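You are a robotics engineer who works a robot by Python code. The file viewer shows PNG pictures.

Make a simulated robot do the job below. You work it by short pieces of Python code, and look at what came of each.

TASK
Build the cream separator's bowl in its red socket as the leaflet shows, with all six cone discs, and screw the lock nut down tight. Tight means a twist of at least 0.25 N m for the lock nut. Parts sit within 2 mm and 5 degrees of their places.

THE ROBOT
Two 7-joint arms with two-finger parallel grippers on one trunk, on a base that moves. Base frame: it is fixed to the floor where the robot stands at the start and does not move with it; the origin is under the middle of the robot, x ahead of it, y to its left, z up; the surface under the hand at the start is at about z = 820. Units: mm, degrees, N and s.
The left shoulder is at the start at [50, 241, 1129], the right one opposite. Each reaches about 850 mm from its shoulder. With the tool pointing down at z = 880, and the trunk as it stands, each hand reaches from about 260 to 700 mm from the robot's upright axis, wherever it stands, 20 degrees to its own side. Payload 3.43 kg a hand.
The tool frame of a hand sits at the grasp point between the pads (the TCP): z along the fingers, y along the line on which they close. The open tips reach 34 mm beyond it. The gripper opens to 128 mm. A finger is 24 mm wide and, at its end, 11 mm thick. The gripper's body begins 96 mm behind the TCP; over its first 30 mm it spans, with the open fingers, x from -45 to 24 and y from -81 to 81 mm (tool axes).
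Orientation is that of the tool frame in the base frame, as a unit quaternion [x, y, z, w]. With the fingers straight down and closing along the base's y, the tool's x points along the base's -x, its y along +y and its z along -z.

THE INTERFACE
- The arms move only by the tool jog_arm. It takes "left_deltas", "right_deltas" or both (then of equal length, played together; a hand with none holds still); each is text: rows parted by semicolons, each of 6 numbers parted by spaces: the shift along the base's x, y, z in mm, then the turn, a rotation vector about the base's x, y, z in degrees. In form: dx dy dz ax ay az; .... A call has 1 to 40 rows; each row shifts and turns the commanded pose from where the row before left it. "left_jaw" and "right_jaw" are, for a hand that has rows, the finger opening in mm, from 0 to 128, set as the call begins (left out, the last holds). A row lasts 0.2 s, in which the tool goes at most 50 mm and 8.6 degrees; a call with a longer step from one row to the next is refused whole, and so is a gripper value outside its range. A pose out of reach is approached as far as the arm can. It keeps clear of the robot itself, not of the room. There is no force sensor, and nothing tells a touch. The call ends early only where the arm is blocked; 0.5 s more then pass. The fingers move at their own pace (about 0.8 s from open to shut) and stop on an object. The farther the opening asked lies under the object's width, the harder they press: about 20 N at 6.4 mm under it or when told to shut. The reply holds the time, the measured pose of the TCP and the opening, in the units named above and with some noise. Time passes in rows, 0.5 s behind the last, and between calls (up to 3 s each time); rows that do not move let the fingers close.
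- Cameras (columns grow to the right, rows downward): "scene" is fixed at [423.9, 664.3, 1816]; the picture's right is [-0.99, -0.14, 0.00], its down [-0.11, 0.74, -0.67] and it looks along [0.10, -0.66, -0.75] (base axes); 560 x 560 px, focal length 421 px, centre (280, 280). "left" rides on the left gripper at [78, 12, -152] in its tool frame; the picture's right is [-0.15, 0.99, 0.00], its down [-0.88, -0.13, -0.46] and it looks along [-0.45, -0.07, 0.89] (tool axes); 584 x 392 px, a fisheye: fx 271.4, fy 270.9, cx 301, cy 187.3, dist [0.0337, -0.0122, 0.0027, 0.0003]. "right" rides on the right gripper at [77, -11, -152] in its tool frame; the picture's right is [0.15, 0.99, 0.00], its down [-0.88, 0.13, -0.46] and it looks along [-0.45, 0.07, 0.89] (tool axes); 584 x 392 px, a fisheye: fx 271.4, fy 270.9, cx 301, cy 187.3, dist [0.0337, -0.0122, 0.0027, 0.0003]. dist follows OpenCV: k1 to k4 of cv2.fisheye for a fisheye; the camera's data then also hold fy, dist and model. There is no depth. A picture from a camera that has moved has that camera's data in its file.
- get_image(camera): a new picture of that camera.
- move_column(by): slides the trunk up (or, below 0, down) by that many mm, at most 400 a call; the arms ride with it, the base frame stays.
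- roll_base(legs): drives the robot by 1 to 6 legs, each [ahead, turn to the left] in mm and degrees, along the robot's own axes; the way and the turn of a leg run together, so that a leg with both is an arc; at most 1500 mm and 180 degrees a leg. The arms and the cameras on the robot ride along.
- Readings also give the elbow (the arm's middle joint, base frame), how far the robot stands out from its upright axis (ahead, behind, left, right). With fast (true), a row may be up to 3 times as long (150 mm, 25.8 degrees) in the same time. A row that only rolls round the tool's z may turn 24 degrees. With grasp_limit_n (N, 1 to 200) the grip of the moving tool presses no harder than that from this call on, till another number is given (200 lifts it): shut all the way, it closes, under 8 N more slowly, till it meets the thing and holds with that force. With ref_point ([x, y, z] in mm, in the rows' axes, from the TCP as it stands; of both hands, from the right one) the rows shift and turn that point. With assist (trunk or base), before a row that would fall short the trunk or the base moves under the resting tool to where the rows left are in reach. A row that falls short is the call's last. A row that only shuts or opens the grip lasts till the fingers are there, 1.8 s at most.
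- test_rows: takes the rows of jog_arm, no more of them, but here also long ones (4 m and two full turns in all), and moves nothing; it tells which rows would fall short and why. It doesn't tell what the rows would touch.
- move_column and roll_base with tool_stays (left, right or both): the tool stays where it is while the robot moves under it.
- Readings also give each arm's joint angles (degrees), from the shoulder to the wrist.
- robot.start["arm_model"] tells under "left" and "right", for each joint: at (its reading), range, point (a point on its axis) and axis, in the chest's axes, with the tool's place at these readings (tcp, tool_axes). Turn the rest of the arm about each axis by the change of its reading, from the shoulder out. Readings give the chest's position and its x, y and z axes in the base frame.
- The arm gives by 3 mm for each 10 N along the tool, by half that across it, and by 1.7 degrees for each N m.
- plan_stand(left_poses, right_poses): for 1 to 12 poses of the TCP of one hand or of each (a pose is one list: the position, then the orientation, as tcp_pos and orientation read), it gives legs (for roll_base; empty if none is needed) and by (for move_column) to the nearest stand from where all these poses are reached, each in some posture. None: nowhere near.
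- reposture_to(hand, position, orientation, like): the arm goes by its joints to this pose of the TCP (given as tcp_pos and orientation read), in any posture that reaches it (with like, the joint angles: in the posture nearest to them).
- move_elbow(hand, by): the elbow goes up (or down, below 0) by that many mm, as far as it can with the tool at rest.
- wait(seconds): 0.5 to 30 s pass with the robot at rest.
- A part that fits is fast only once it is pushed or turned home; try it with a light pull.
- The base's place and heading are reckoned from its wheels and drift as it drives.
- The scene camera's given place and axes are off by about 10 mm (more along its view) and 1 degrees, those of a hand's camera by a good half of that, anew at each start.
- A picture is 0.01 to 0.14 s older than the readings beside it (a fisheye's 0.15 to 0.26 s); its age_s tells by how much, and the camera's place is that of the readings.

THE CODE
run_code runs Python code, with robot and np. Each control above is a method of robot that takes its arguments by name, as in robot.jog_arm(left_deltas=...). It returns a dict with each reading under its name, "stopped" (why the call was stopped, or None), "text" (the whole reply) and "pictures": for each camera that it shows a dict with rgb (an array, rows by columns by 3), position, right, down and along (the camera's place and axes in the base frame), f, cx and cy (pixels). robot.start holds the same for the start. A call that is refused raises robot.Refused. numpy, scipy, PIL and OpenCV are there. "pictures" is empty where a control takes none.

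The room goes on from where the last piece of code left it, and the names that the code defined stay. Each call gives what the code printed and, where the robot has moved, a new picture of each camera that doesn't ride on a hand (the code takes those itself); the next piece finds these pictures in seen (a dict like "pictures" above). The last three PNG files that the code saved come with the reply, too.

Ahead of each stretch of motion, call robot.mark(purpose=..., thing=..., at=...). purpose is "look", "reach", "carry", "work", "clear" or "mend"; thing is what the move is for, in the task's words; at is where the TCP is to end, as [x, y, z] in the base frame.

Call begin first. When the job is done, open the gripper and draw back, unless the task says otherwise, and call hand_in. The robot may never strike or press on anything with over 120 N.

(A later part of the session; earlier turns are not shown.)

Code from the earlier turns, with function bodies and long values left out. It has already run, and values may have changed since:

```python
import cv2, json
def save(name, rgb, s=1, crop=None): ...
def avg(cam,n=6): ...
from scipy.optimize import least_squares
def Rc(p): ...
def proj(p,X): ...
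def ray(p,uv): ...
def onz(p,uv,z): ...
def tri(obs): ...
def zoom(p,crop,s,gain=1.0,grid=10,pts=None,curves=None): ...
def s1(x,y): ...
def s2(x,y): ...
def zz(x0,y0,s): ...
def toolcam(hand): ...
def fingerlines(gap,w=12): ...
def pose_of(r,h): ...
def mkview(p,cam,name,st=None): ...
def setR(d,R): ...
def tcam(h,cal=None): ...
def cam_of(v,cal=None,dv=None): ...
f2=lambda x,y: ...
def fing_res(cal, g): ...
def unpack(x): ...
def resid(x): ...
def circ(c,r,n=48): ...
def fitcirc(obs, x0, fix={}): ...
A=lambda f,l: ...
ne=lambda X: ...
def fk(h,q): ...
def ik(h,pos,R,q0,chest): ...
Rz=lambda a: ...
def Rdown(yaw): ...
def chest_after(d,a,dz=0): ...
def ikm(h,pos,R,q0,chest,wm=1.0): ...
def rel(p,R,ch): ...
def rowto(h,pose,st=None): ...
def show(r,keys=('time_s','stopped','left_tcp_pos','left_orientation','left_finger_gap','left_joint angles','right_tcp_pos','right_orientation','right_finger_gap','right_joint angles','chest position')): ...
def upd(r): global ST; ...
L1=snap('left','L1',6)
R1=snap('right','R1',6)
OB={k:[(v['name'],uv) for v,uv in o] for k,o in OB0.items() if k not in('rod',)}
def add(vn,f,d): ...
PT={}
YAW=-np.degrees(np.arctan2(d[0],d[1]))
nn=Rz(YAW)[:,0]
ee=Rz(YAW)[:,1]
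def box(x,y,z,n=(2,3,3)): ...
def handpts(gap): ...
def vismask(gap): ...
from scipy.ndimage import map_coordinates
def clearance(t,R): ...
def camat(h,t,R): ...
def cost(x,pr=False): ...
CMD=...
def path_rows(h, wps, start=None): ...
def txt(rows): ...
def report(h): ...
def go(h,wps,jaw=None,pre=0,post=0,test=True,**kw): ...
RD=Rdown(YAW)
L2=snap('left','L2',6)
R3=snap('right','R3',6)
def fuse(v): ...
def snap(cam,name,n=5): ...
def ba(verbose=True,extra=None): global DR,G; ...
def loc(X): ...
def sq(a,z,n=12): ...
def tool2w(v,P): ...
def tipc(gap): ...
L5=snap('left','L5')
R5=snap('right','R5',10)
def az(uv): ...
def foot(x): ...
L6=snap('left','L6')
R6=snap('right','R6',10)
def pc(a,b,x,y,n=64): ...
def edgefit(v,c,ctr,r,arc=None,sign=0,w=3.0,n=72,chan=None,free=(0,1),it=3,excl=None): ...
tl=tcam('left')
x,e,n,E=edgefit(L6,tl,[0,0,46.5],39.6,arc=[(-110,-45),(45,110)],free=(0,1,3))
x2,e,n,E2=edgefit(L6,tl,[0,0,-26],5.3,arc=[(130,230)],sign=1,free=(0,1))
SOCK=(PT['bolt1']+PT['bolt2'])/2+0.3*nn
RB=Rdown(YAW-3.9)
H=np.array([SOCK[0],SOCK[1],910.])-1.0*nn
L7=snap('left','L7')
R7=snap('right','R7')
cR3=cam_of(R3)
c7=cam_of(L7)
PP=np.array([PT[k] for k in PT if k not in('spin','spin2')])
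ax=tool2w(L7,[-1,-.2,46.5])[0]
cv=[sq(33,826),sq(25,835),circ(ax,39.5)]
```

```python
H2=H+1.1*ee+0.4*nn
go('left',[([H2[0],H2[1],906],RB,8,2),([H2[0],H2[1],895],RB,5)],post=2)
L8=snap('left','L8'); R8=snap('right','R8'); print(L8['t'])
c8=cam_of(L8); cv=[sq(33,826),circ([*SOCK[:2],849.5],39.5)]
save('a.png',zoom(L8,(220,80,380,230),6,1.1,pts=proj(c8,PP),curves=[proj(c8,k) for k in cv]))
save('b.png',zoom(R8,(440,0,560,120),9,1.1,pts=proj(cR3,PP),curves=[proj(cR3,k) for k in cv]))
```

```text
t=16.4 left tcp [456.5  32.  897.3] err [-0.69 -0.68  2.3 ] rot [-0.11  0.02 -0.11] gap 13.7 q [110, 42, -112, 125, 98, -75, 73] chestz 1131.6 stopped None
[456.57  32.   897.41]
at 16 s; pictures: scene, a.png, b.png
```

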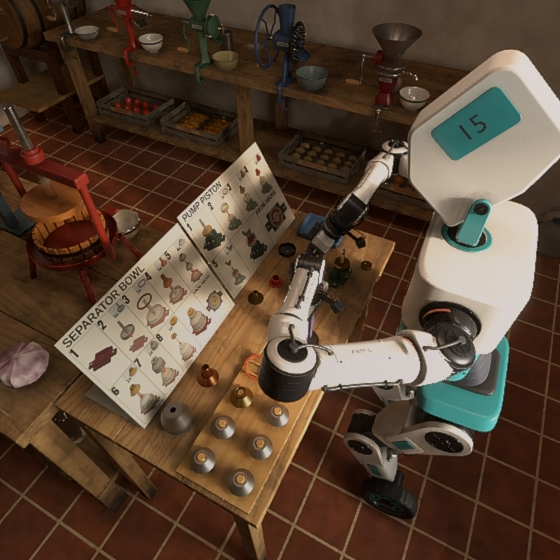

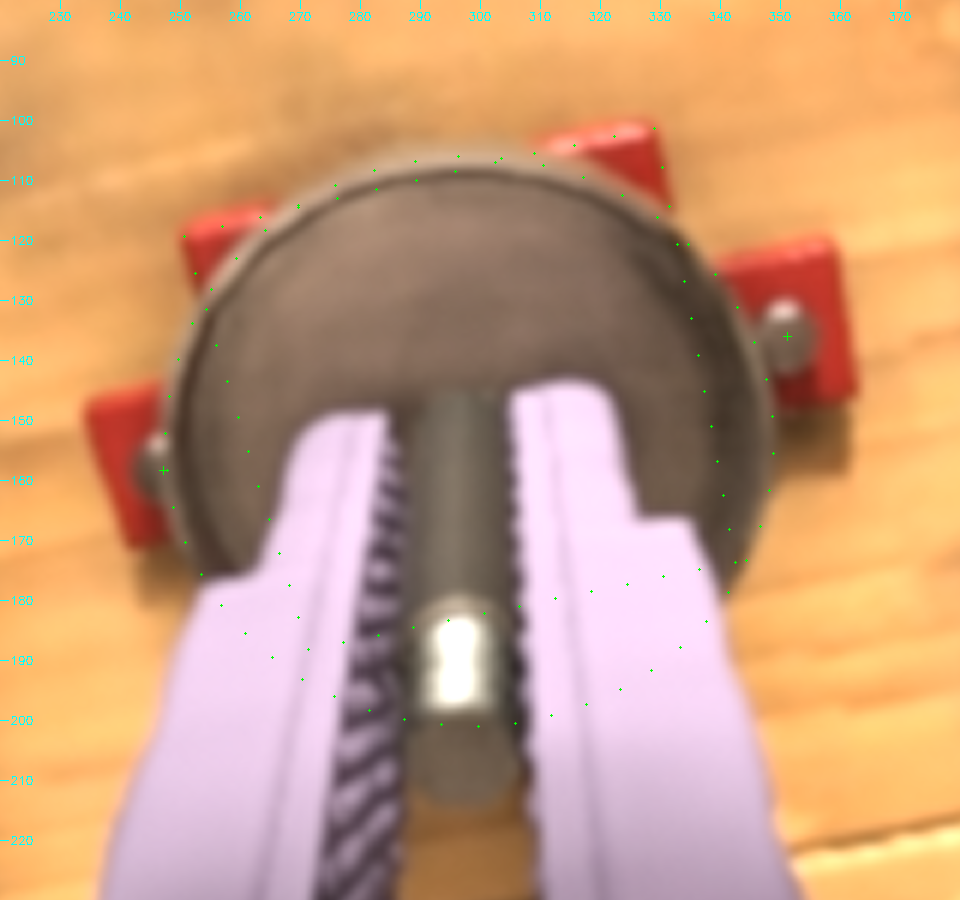

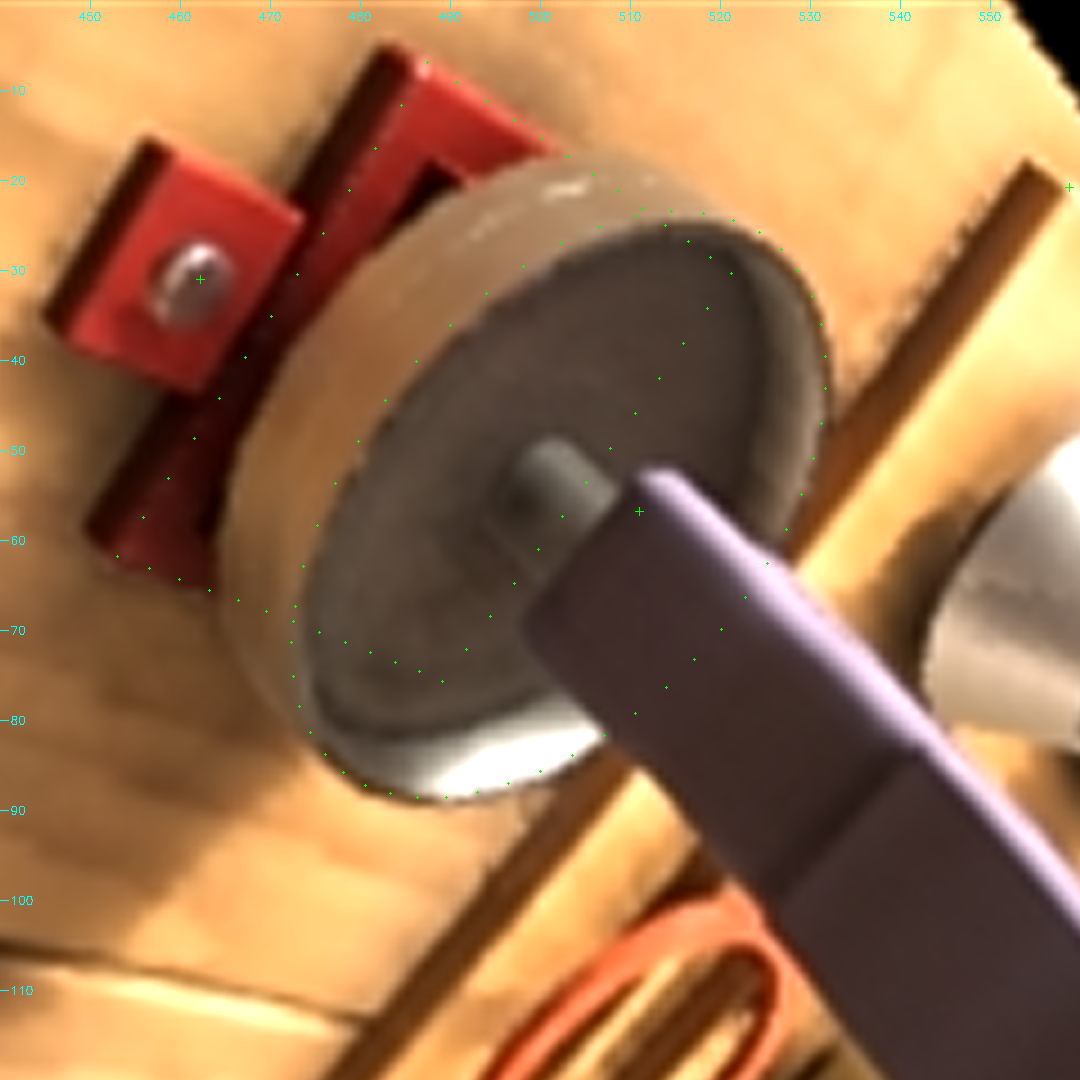

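```python
add('L7',zz(200,70,5.5),dict(bolt2=(823,342),A1=(1399,111),bc3=(1099,860)))
ba(False)
def multifit(vs,ctr,r,free=(0,1,2,3),**kw):
    x=np.array([*ctr,r],float)
    for it in range(2):
        obs=[]
        for v,arc in vs:
            c=cam_of(v); xx,e,n,E=edgefit(v,c,x[:3],x[3],arc=arc,free=(0,1),**kw); E=E[(E[:,0]>2)&(E[:,0]<581)&(E[:,1]>2)]; obs.append((c,E))
        def rs(y):
            f=x.copy(); f[list(free)]=y; out=[]
            for c,E in obs:
                cu=proj(c,circ(f[:3],f[3],720)); dd=E[:,None]-cu[None]; j=np.linalg.norm(dd,axis=2).argmin(1); t=cu[(j+1)%720]-cu[j-1]; t/=np.linalg.norm(t,axis=1)[:,None]; d=E-cu[j]; out+=list(d[:,0]*t[:,1]-d[:,1]*t[:,0])
            return np.array(out)
        s=least_squares(rs,x[list(free)],loss='soft_l1',f_scale=0.3,diff_step=None,x_scale=1,jac='3-point'); x[list(free)]=s.x
    return x,np.median(np.abs(s.fun)),obs
# ring: fit the middle of its band
def ringpts(v,ctr,r):
    c=cam_of(v); I=v['frgb']; red=(I[...,0]-1.25*I[...,1]-0.1*I[...,2])/(I[...,0]+20); a=np.linspace(0,2*np.pi,60,endpoint=False); out=[]; wd=[]
    for ai in a:
        rr=np.arange(r-8,r+8,.2); uv=proj(c,np.c_[ctr[0]+rr*np.cos(ai),ctr[1]+rr*np.sin(ai),np.full(len(rr),ctr[2])])
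        if uv[:,1].min()<1: continue
        p=map_coordinates(red,[uv[:,1],uv[:,0]],order=1); lo=max(p[0],p[-1]); w=p>(lo+p.max())/2
        if p.max()-lo>0.08: out.append(uv[w].mean(0)); wd.append(w.sum()*.2)
    return c,np.array(out),np.median(wd)
o=[ringpts(v,[568,123,841],33.5) for v in (L1,L2,L6,L7,R1,R3)]; print([round(k[2],1) for k in o],[len(k[1]) for k in o])
print(fitcirc([(k[0],k[1]) for k in o],[568,123,841,33.5]))
for k in o: print(fitcirc([(k[0],k[1])],[568,123,841,33.5],{2:840.5}))
save('a.png',zoom(R3,(480,85,584,195),10,1.0,curves=[o[-1][1]]))
```

```text
[np.float64(8.0), np.float64(6.8), np.float64(7.6), np.float64(7.8), np.float64(5.2), np.float64(3.4)] [60, 44, 60, 57, 35, 29]
(array([570.14, 122.88, 838.65,  32.96]), np.float64(1.1870413425228992))
(array([570.03, 122.79, 840.5 ,  33.01]), np.float64(0.5741228061294823))
(array([569.17, 122.65, 840.5 ,  32.79]), np.float64(0.30107633353822494))
(array([569.54, 122.85, 840.5 ,  32.91]), np.float64(0.6885212822788681))
(array([569.06, 122.84, 840.5 ,  32.87]), np.float64(0.8718353299818583))
(array([568.17, 121.51, 840.5 ,  32.57]), np.float64(2.1595971309550794))
(array([568.41, 119.06, 840.5 ,  32.44]), np.float64(1.4218917990261977))
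at 16 s; pictures: a.png
```

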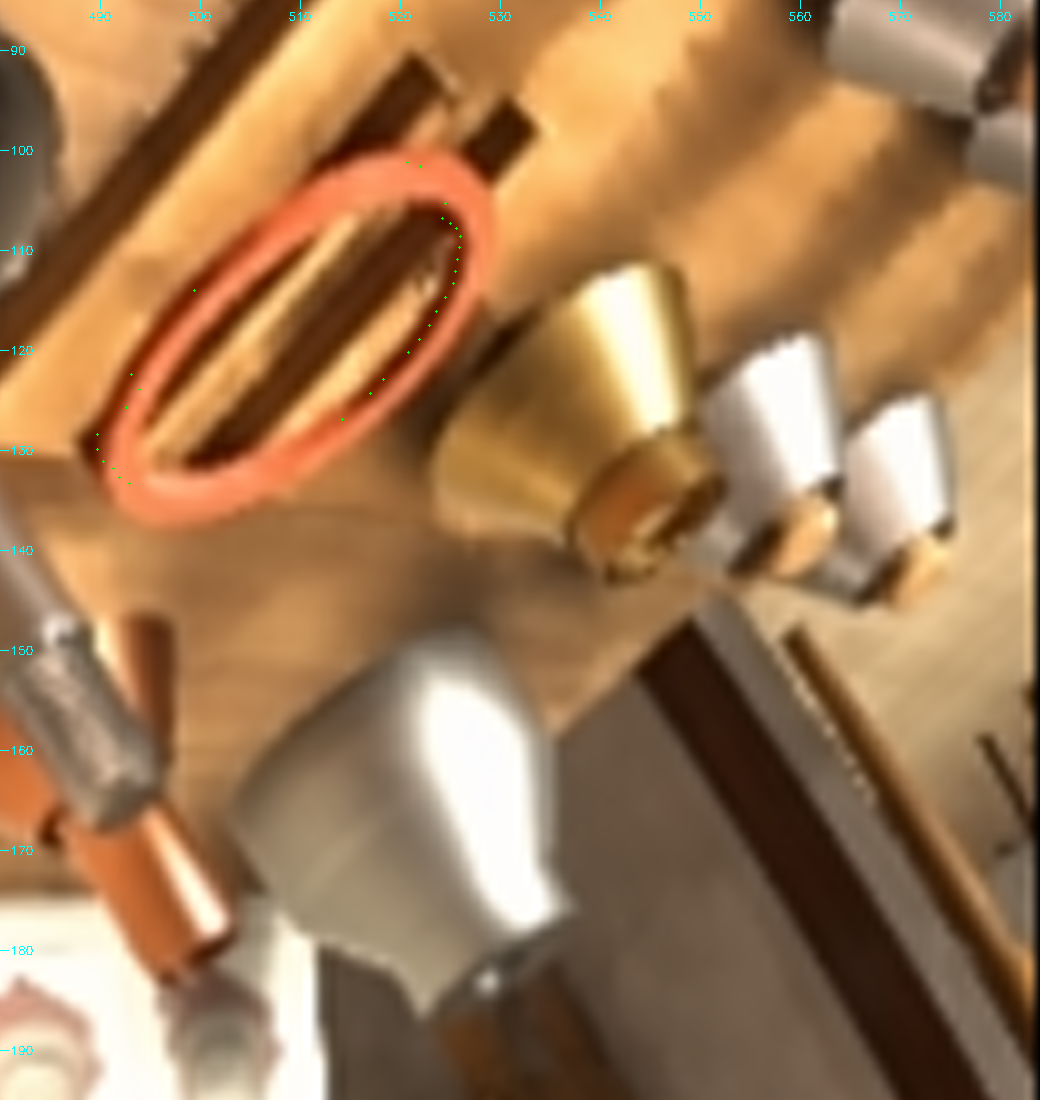

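```python
cR3=cam_of(R3); zq=zz(480,85,10)
# top face edges seen from the side
outer_top=A(zq,[(493,215),(440,149),(470,310),(380,420),(270,490),(170,524),(104,470),(150,360),(240,245)])
inner_top=A(zq,[(455,225),(420,203),(148,465),(190,478),(300,443),(410,340),(200,335),(290,240)])
for nm,pts,r in(('outer',outer_top,36),('inner',inner_top,30)):
    print(nm,fitcirc([(cR3,pts)],[569.3,122.8,841,r],{0:569.2,1:122.8}))
print('bottom',fitcirc([(cR3,A(zq,[(135,340),(215,240),(100,410)]))],[569.3,122.8,838,36],{0:569.2,1:122.8,3:35.8}))
for v in (L2,L6,L7):
    print(edgefit(v,cam_of(v),[569.3,122.8,841.5],36,chan=(0,1,-0.3),sign=1,free=(0,1,3))[:3],edgefit(v,cam_of(v),[569.3,122.8,841.5],30,chan=(-1,1,0),sign=-1,free=(0,1,3))[:3])
cv=[circ([569.2,122.8,842],35.8),circ([569.2,122.8,839],35.8),circ([569.2,122.8,842],30)]
save('a.png',zoom(R3,(480,85,540,145),16,1.0,curves=[proj(cR3,k) for k in cv]))
save('b.png',zoom(L7,(390,140,490,240),10,1.0,curves=[proj(cam_of(L7),k) for k in cv]))
```

```text
outer (array([569.2 , 122.8 , 840.99,  37.08]), np.float64(1.2828508539004033))
inner (array([569.2 , 122.8 , 840.19,  28.33]), np.float64(0.9000216066726828))
bottom (array([569.2 , 122.8 , 837.14,  35.8 ]), np.float64(0.9275498479584605))
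(array([569.1 , 122.25, 841.5 ,  36.34]), np.float64(0.15412739529722727), np.int64(41)) (array([568.83, 122.64, 841.5 ,  29.97]), np.float64(0.13811390302120805), np.int64(67))
(array([568.7 , 122.67, 841.5 ,  36.23]), np.float64(0.1859724948406357), np.int64(40)) (array([568.65, 122.99, 841.5 ,  29.75]), np.float64(0.14520357871585493), np.int64(72))
(array([568.42, 122.52, 841.5 ,  36.53]), np.float64(0.20209933890240891), np.int64(38)) (array([567.76, 123.24, 841.5 ,  29.  ]), np.float64(0.524609458999927), np.int64(70))
at 16 s; pictures: a.png, b.png
```

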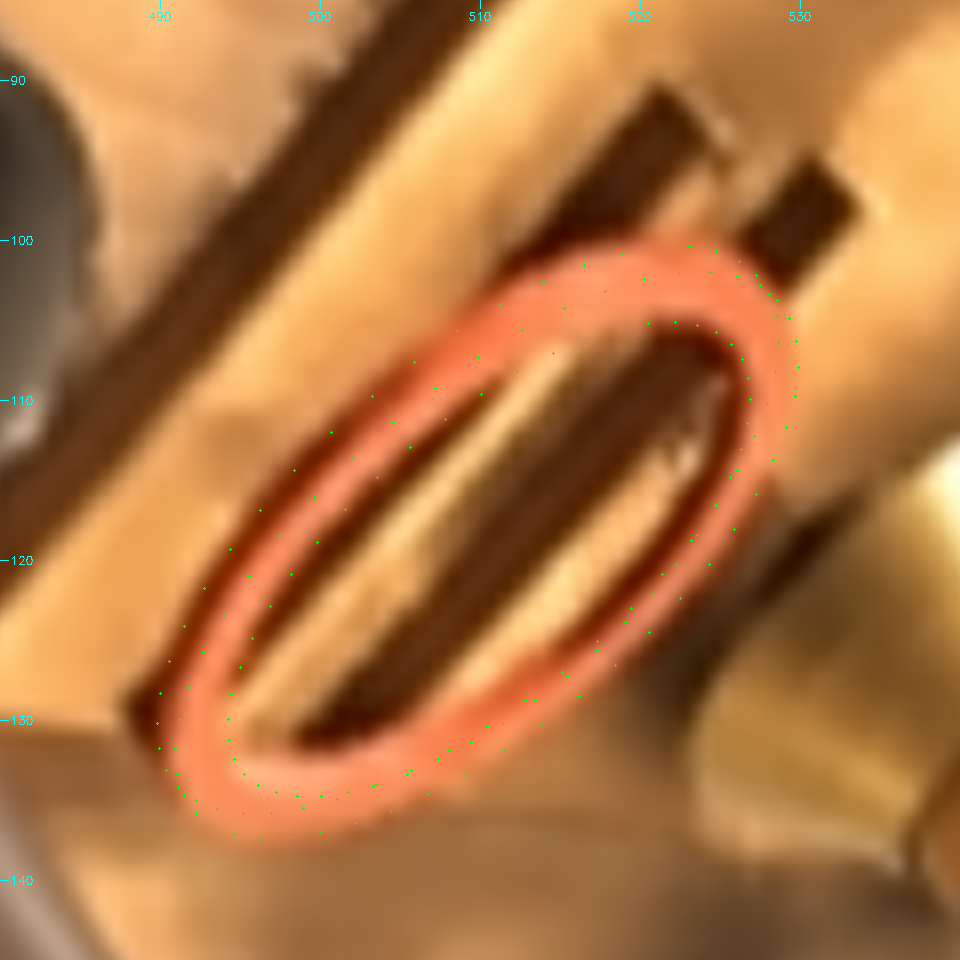

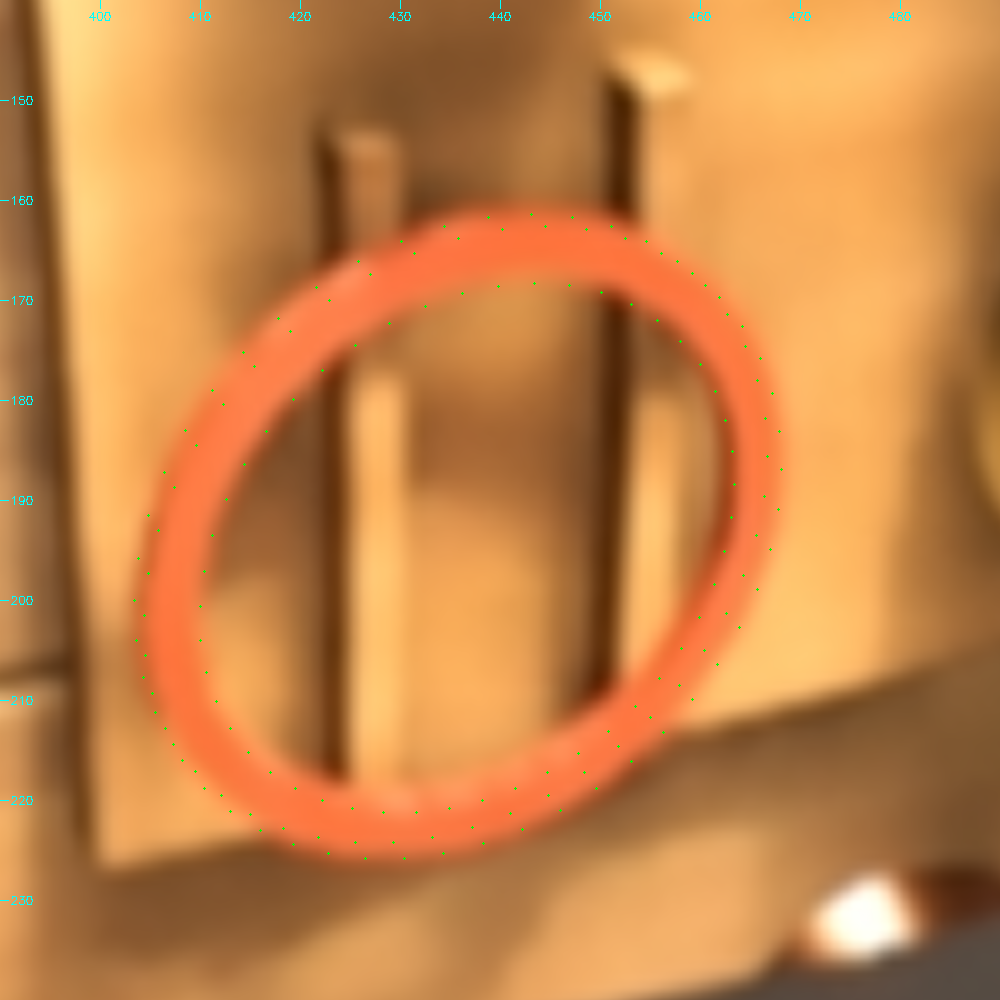

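```python
RING=np.array([569.2,122.7,872.5])
p0=CMD['left'][0]
robot.mark(purpose='clear',thing='bowl base',at=(p0+nn*45+[0,0,18]).tolist())
go('left',[(p0+[0,0,2.5],RB,3)],jaw=86,post=1)
robot.mark(purpose='reach',thing='rubber ring',at=RING.tolist())
go('left',[(p0+nn*55+[0,0,20],None,30,25),(RING+[0,0,38],RD,40,20),(RING,RD,14)],post=2)
L9=snap('left','L9'); R9=snap('right','R9'); print(L9['t'])
PP=np.array([PT[k] for k in PT if k not in('spin','spin2')])
cv=[circ([569.2,122.7,841.5],36),circ([569.2,122.7,841.5],30)]
save('a.png',zoom(L9,(205,85,395,230),6,1.0,pts=proj(tcam('left'),tipc(86)),curves=[proj(cam_of(L9),k) for k in cv]))
save('b.png',zoom(R9,(440,0,584,175),7,1.0,pts=proj(cR3,tool2w(L9,tipc(86))),curves=[proj(cR3,circ([*SOCK[:2],850.5],39.5))]))
```

```text
t=17.6 left tcp [456.7  32.3 897.4] err [-0.49 -0.38 -0.1 ] rot [-0.02 -0.11 -0.11] gap 85.8 q [110, 42, -112, 125, 98, -75, 73] chestz 1131.5 stopped None
t=19.9 left tcp [568.7 123.  873.4] err [-0.5  0.3  0.9] rot [ 0.15  0.21 -0.05] gap 85.8 q [108, 55, -116, 109, 96, -76, 48] chestz 1126.4 stopped None
[568.62 122.89 873.39]
at 20 s; pictures: scene, a.png, b.png
```

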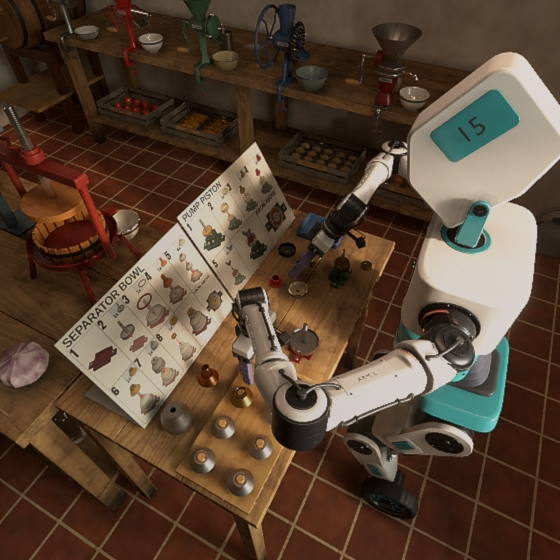

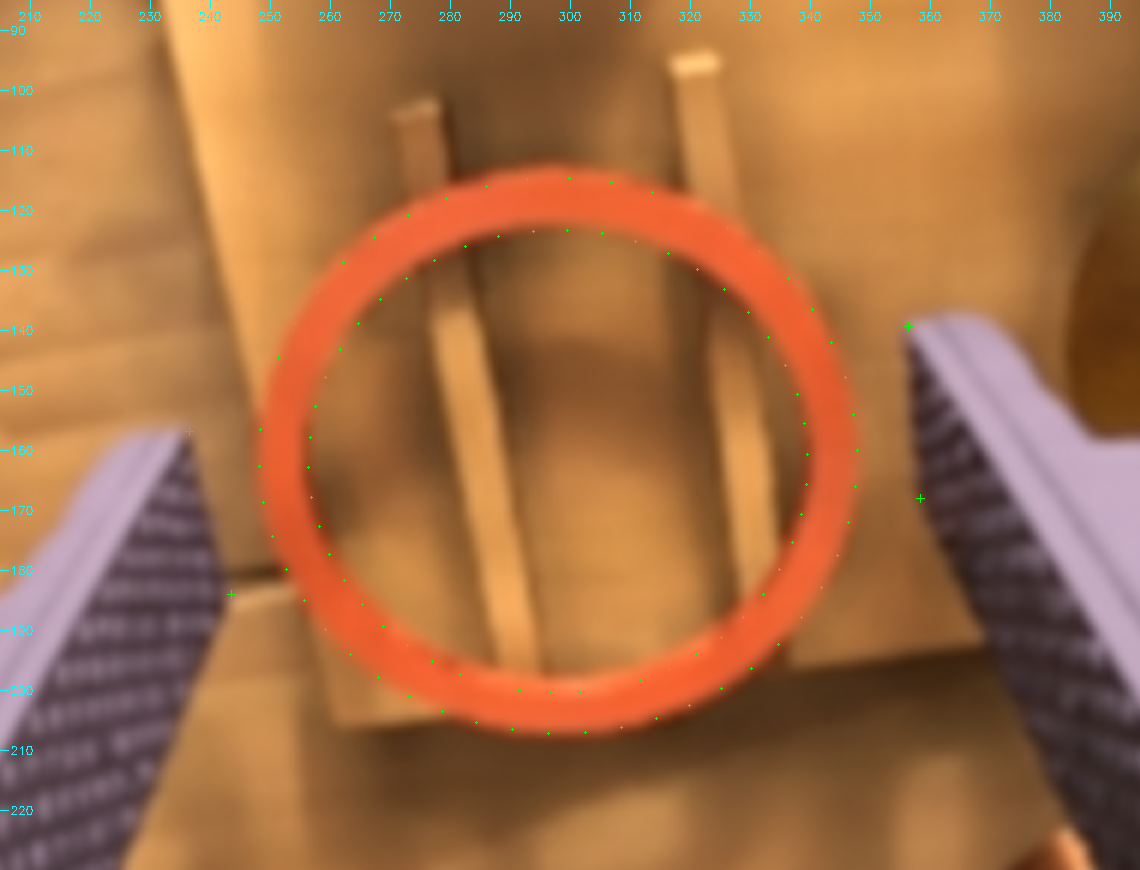

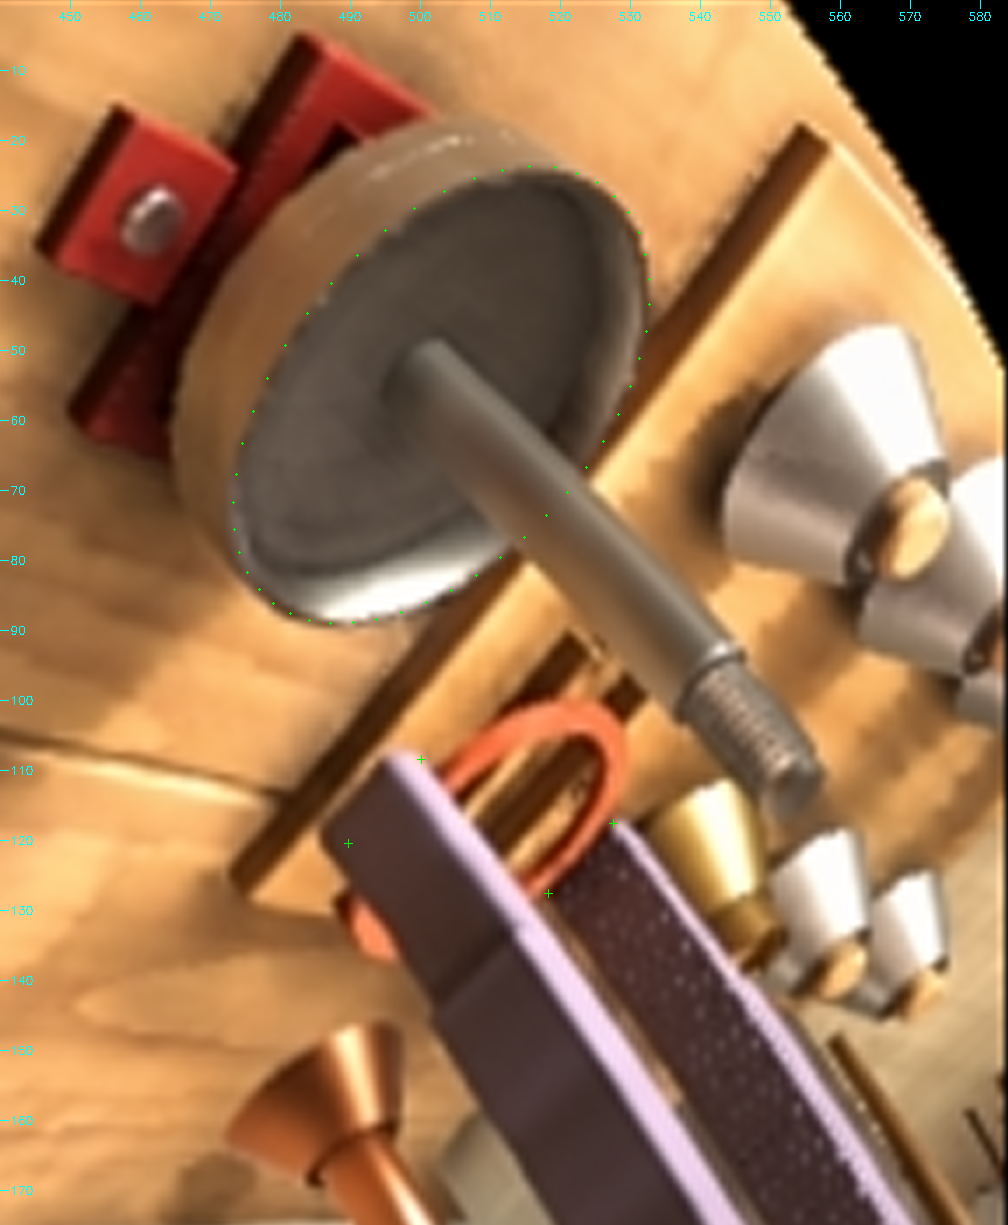

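```python
go('left',[(RING+[0,0,-0.7],RD,2)],jaw=0,post=3,grasp_limit_n=12)
L10=snap('left','L10')
x,e,n,E=edgefit(L10,tcam('left'),[0,0,31.5],30,chan=(-1,1,0),sign=-1,arc=[(-70,70)],free=(0,1)); print(x,e,n)
save('a.png',zoom(L10,(205,85,395,230),6,1.0,curves=[E]))
```

```text
t=21.7 left tcp [569.1 122.7 871.9] err [-0.1  0.   0.1] rot [ 0.15  0.21 -0.05] gap 71.4 q [108, 55, -116, 109, 96, -76, 49] chestz 1126.4 stopped None
[-0.54 -0.34 31.5  30.  ] 0.1274700906000307 29
at 22 s; pictures: scene, a.png
```

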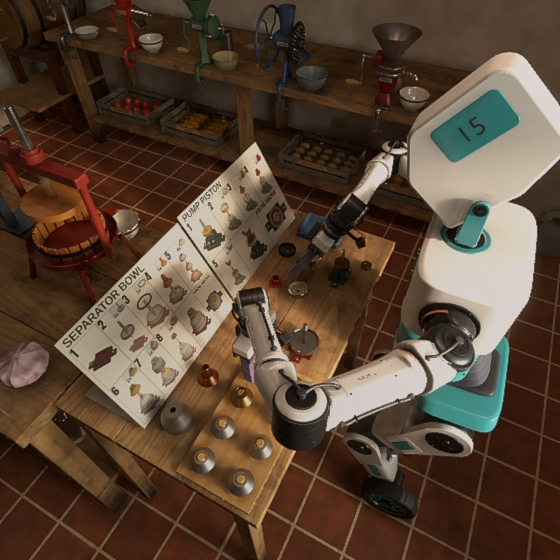

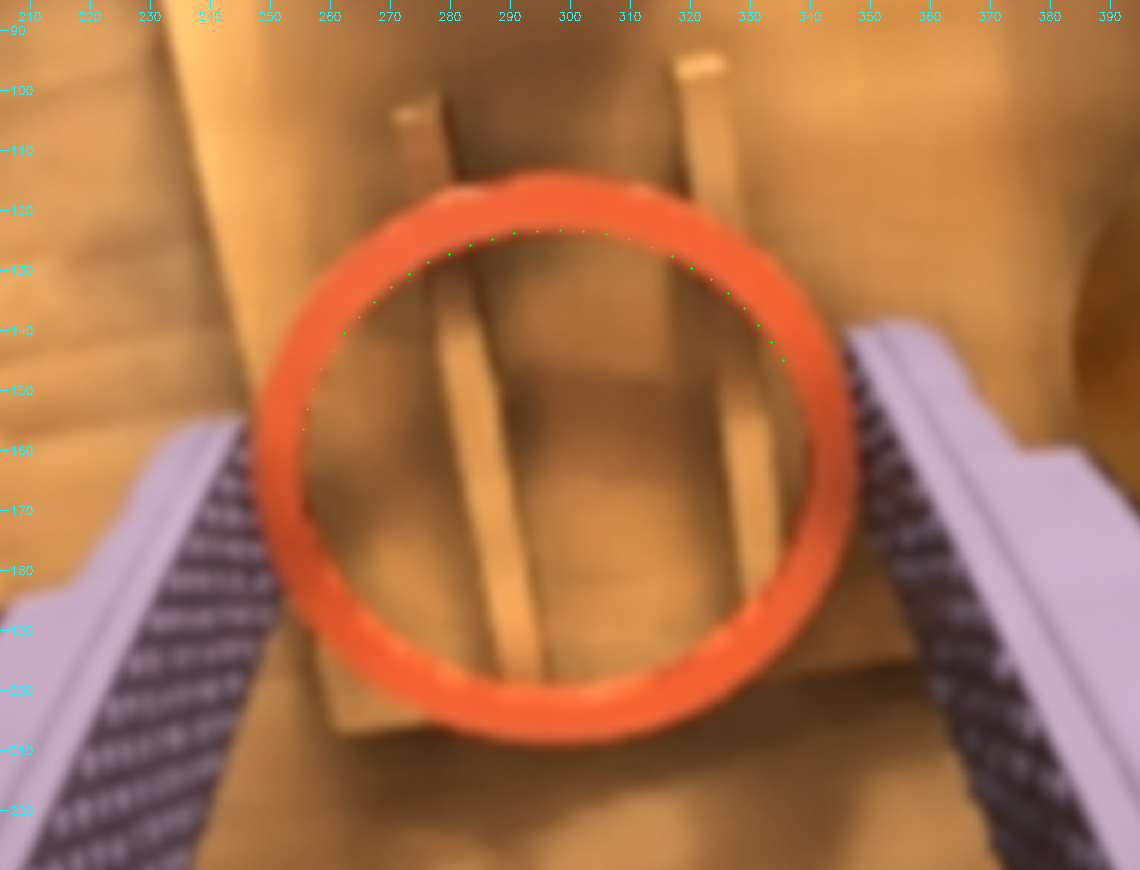

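```python
AX=np.array([457.5,31.6,0.])
def over(z,off=(0,0),R=None):
    R=RD if R is None else R; o=R@np.array([off[0],off[1],0.]); return np.array([AX[0]-o[0],AX[1]-o[1],z])
robot.mark(purpose='carry',thing='rubber ring into the bowl base',at=over(885.5).tolist())
p0=CMD['left'][0]; T=over(889,(-.2,-.3))
go('left',[([p0[0],p0[1],965],RD,35,45),([T[0],T[1],975],RD,40,25),(T,RD,25)],post=2)
L11=snap('left','L11'); R11=snap('right','R11'); print(L11['t'])
tl=tcam('left')
x,e,n,E=edgefit(L11,tl,[0,0,30.5],30,chan=(-1,1,0),sign=-1,arc=[(-70,70)],free=(0,1)); print(x,e,n)
save('a.png',zoom(L11,(225,90,375,230),8,1.1,curves=[E,proj(cam_of(L11),circ([*AX[:2],850.7],39.5))]))
save('b.png',zoom(R11,(455,5,555,105),10,1.1,pts=proj(cR3,tool2w(L11,tipc(71.4)))))
```

```text
t=24.4 left tcp [456.6  31.9 888.5] err [-0.81 -0.05 -0.5 ] rot [ 0.15  0.21 -0.05] gap 71.4 q [110, 42, -113, 125, 97, -74, 77] chestz 1128.7 stopped None
[456.12  31.93 889.24]
[-0.58 -0.36 30.5  30.  ] 0.10714385916487312 29
at 24 s; pictures: scene, a.png, b.png
```

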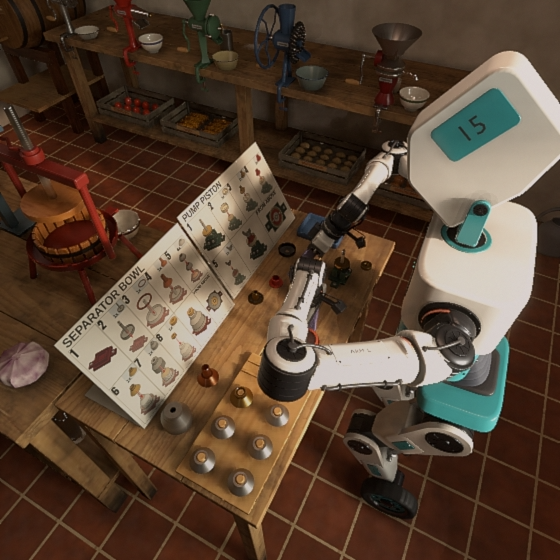

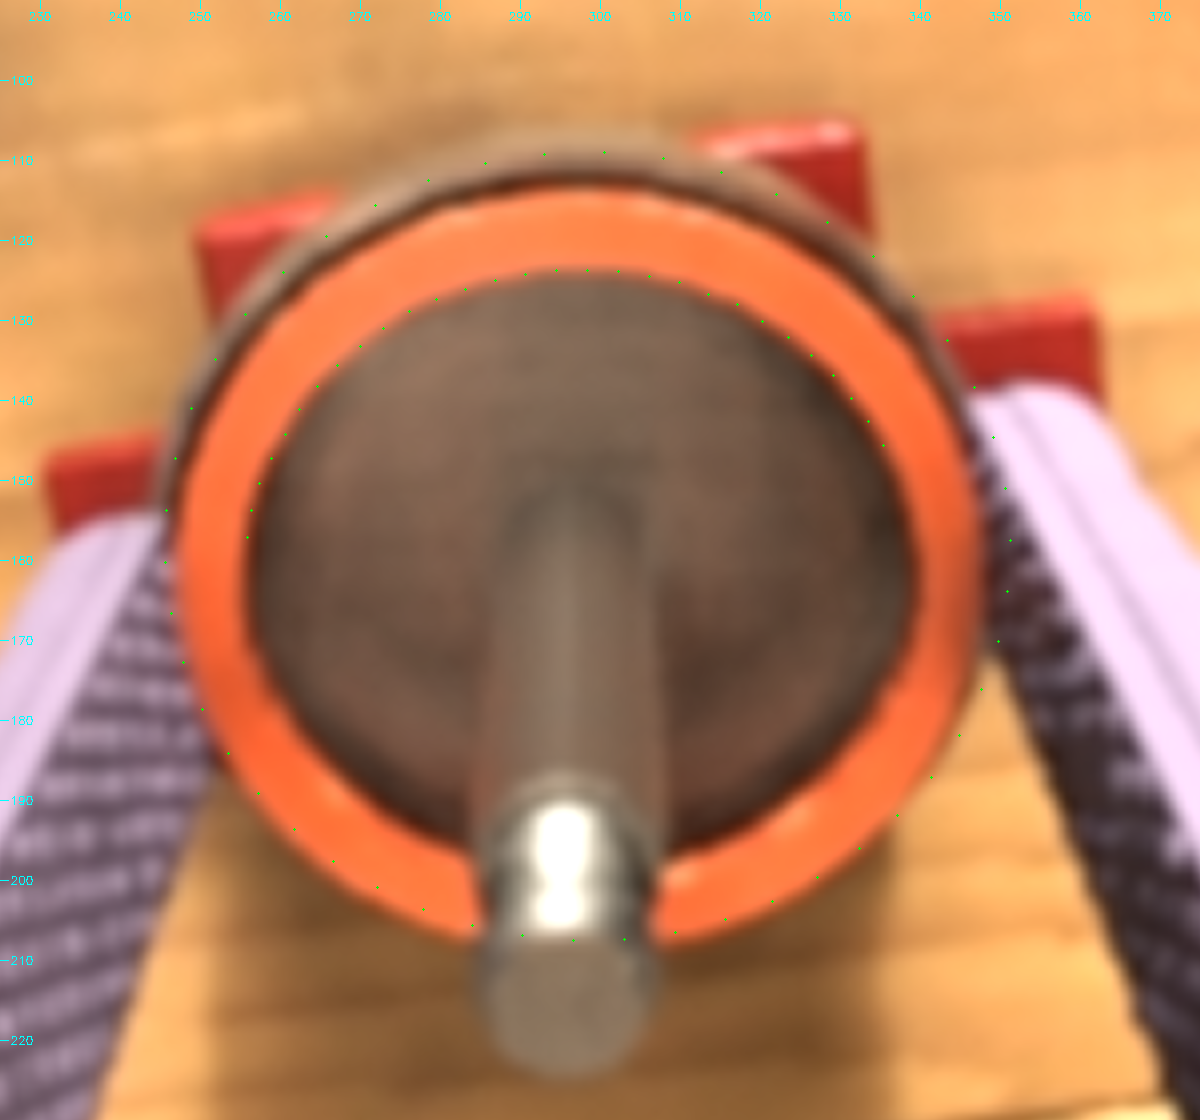

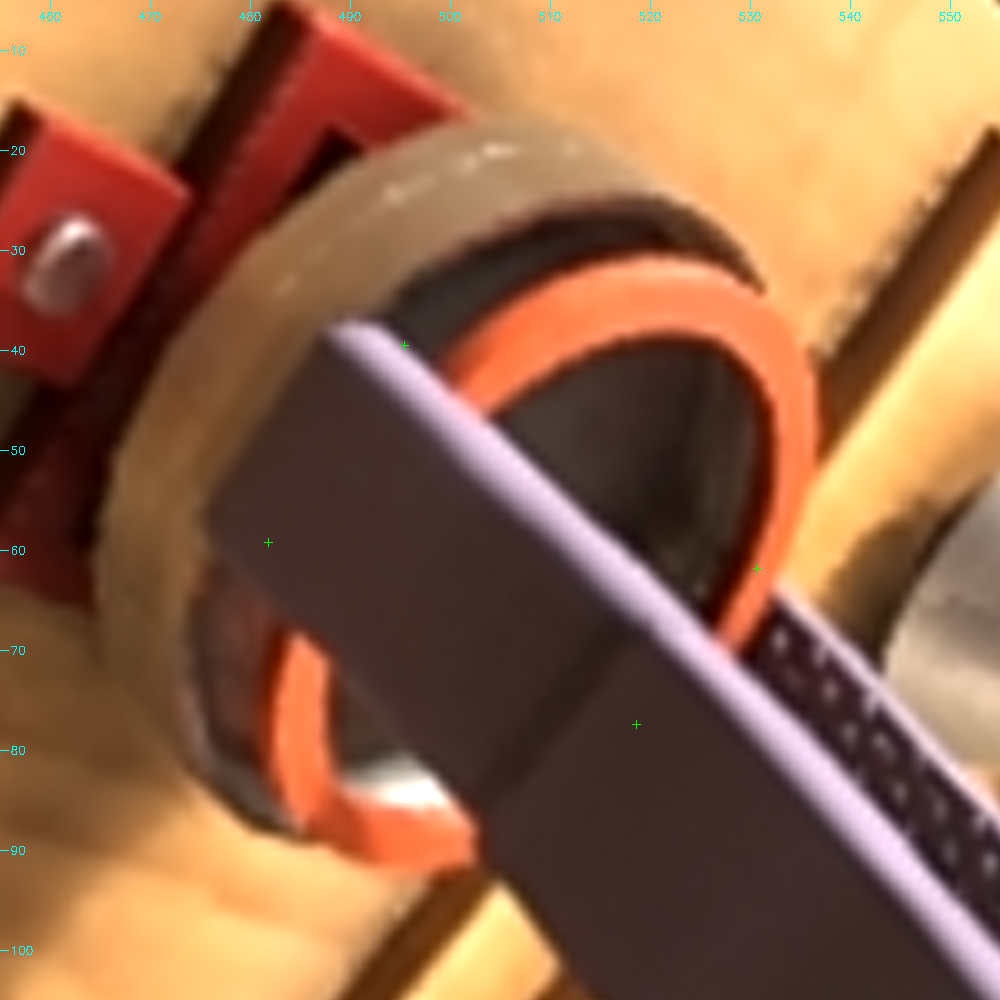

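```python
for zt in (-33,-34): print('spindle in tool',edgefit(L11,tl,[-1,-.3,zt],5.3,arc=[(110,250)],sign=1,free=(0,1,3))[:3])
print('dish bottom arc',edgefit(L11,tl,[-1,0,38.2],39.5,arc=[(-70,-45),(40,60),(115,135)],sign=1,free=(0,1))[:3])
def regR(v,ref=None):
    # pose of the resting right camera, from the shift of the fixed background against R3
    ref=R3; c0=cam_of(ref); g=lambda w: cv2.cvtColor(np.clip(w['frgb'],0,255).astype(np.uint8),cv2.COLOR_RGB2GRAY)
    spots=[((462,31),826),((556,20),827),((449,36),820),((484,6),820),((303,95),823),((287,160),840),((167,112),835),((100,72),929),((160,172),830),((352,156),825),((400,99),820),((70,85),820)]
    P=[];U=[]
    for (u,w),z in spots:
        n=9; u=int(u); w=int(max(w,n+3)); a=ref['frgb'].mean(2).astype(np.float32); b=v['frgb'].mean(2).astype(np.float32)
        T=cv2.resize(a[w-n:w+n+1,u-n:u+n+1],None,fx=8,fy=8,interpolation=cv2.INTER_CUBIC); S=cv2.resize(b[w-n-3:w+n+4,u-n-3:u+n+4],None,fx=8,fy=8,interpolation=cv2.INTER_CUBIC)
        m=cv2.matchTemplate(S,T,cv2.TM_CCOEFF_NORMED); _,mx,_,l=cv2.minMaxLoc(m)
        if mx>0.85: P.append(onz(c0,(u,w),z)[0]); U.append([u+l[0]/8-3,w+l[1]/8-3])
    P=np.array(P);U=np.array(U)
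    s=least_squares(lambda d:np.r_[(proj(cam_of(ref,dv=ref['dv']+d),P)-U).ravel()/.15,d/[1,1,1,.3,.3,.3]],np.zeros(6),loss='soft_l1')
    v['t'],v['Rt'],v['dv']=ref['t'],ref['Rt'],ref['dv']+s.x; return cam_of(v)
c9=regR(R9); c11=regR(R11); print(R9['dv']-R3['dv'],R11['dv']-R3['dv'])
xd,e,n,Ed=edgefit(R9,c9,[457.5,31.6,850.7],39.5,arc=[(-20,30),(80,150)],sign=1,w=2,free=(0,1)); print('dish',xd,e,n)
xs,e,n,Es=edgefit(R9,c9,[457.5,31.6,922.5],5.3,arc=[(-40,150)],sign=1,w=2,free=(0,1)); print('spin',xs,e,n)
xr,e,n,Er=edgefit(R11,c11,[457.5,31.6,858.5],30,arc=[(130,215),(-50,-20)],chan=(-1,1,0),sign=-1,w=2,free=(0,1)); print('ring',xr,e,n)
save('b.png',np.hstack([zoom(R9,(460,10,570,125),7,1.1,curves=[Ed,Es]),zoom(R11,(460,10,570,125),7,1.1,curves=[Er])]))
```

```text
numpy/_core/fromnumeric.py:3860: RuntimeWarning: Mean of empty slice.
  return _methods._mean(a, axis=axis, dtype=dtype,
numpy/_core/_methods.py:144: RuntimeWarning: invalid value encountered in scalar divide
  ret = ret.dtype.type(ret / rcount)
spindle in tool (array([ -3.74,  -1.76, -33.  ,   1.82]), np.float64(nan), np.int64(0))
spindle in tool (array([  8.23,   0.99, -34.  ,  11.5 ]), np.float64(0.16959033517555677), np.int64(8))
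dish bottom arc (array([-2.63, -0.45, 38.2 , 39.5 ]), np.float64(0.31363041502869693), np.int64(16))
[ 0.05  0.09  0.19 -0.01  0.01 -0.01] [-0.04  0.12  0.19 -0.05  0.04 -0.04]
dish [459.42  33.87 850.7   39.5 ] 0.2992332336897095 21
spin [458.91  34.63 922.5    5.3 ] 0.3135890593512167 32
ring [458.49  34.06 858.5   30.  ] 0.187098504460061 24
at 24 s; pictures: b.png
```

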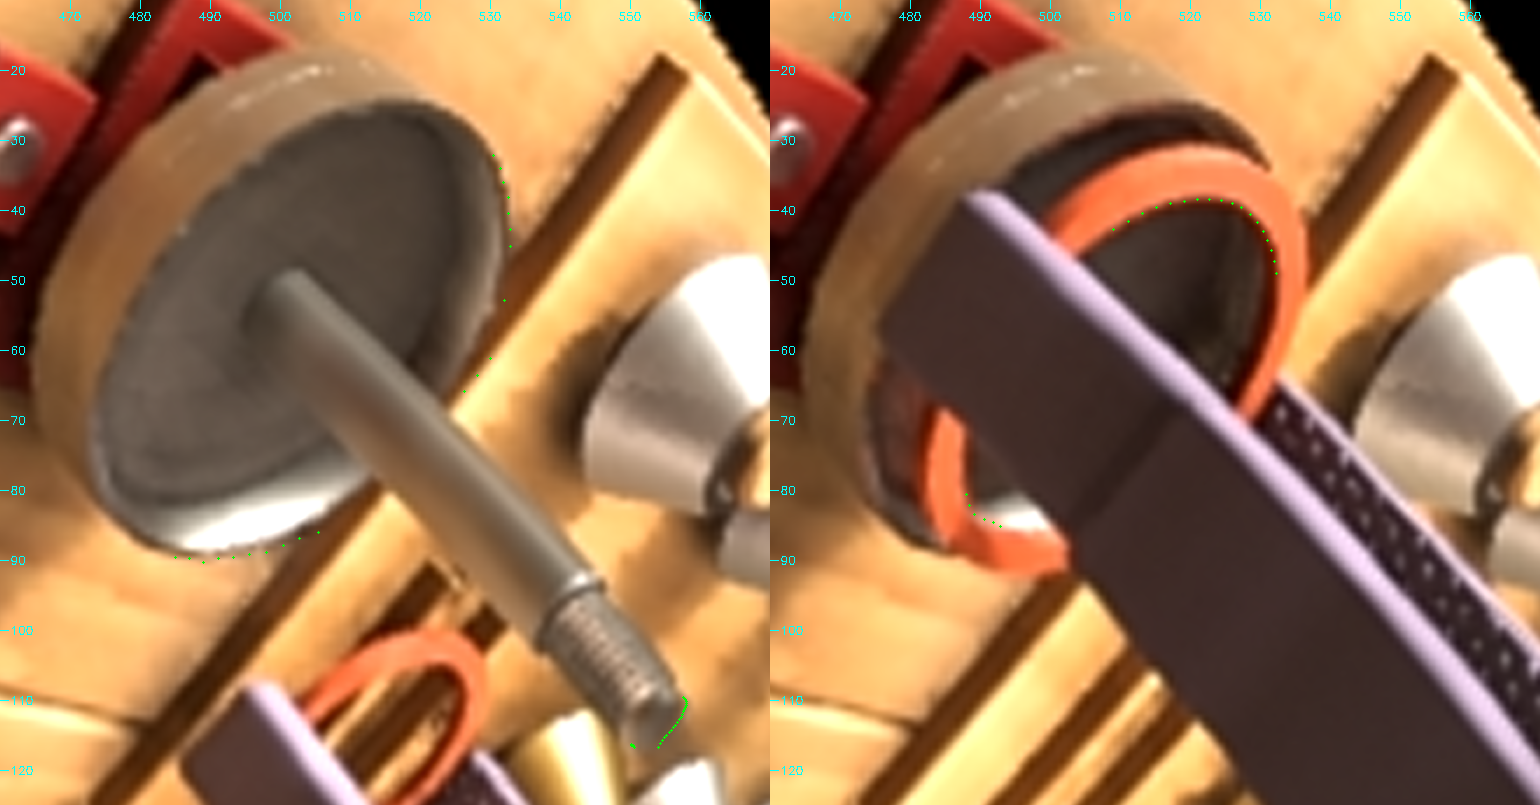

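```python
print(onz(tl,[296,215.75],-33.9))
print(edgefit(L11,tl,[-1.2,-.5,-33.9],5.3,arc=[(120,240)],sign=1,w=1.5,it=1,free=(0,1))[:3])
print(edgefit(L6,tl,[-1.2,-.5,-25.5],5.3,arc=[(130,230)],sign=1,w=1.5,it=1,free=(0,1))[:3])
print('ring outer',edgefit(L11,tl,[-.6,-.3,30.5],36,chan=(1,-1,0),sign=-1,arc=[(125,160),(200,235)],free=(0,1),w=2)[:3])
print('ring outer L10',edgefit(L10,tl,[-.6,-.3,30.5],36,chan=(1,-1,0),sign=-1,arc=[(125,235)],free=(0,1),w=2)[:3])
# same-hand comparison: the seated dish as held (L8) against now
z8=zz(220,80,6); z11=zz(225,90,8)
for nm,v,pts in(('L8',L8,A(z8,[(822,232),(655,121),(83,405)])),('L11',L11,A(z11,[(1090,297),(862,122),(42,460)]))):
    Rt=v['Rt']; c=camat('left',np.array([0,0,v['t'][2]]),Rt); print(nm,np.vstack([onz(c,pts[0],824.),onz(c,pts[1],826),onz(c,pts[2],824)])[:,:2].ravel())
```

```text
[[ -1.84  -0.78 -33.9 ]]
(array([ -1.2,  -0.5, -33.9,   5.3]), np.float64(nan), np.int64(0))
(array([ -1.08,  -0.4 , -25.5 ,   5.3 ]), np.float64(0.10643675571543365), np.int64(21))
ring outer (array([-1.62, -0.75, 30.5 , 36.  ]), np.float64(0.11756859379093218), np.int64(14))
ring outer L10 (array([-1.45, -0.54, 30.5 , 36.  ]), np.float64(0.09324065831696568), np.int64(22))
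L8 [  5.39  54.42 -20.4   41.87 -28.4  -48.9 ]
L11 [  7.16  54.62 -20.    41.25 -28.16 -49.92]
at 24 s; pictures: none, as the robot has not moved
```

```python
T2=T+0.9*nn-0.1*ee; T2[2]=885.3
go('left',[(T2,RD,3)],post=1)
robot.mark(purpose='clear',thing='rubber ring',at=T2.tolist())
go('left',[],jaw=80,post=3)
L12=snap('left','L12'); R12=snap('right','R12'); print(L12['t'])
save('a.png',zoom(L12,(225,90,375,230),7,1.1))
save('b.png',zoom(R12,(455,5,555,105),9,1.1))
```

```text
t=25.3 left tcp [458.9  31.  885.7] err [ 0.67 -0.56  0.4 ] rot [ 0.11 -0.02  0.06] gap 71.4 q [110, 41, -114, 125, 97, -73, 77] chestz 1129.2 stopped None
t=26.5 left tcp [458.8  30.8 885.5] err [ 0.57 -0.76  0.2 ] rot [ 0.23 -0.04 -0.05] gap 80.3 q [110, 41, -114, 125, 97, -73, 77] chestz 1129.1 stopped None
[458.22  31.22 885.78]
at 27 s; pictures: scene, a.png, b.png
```

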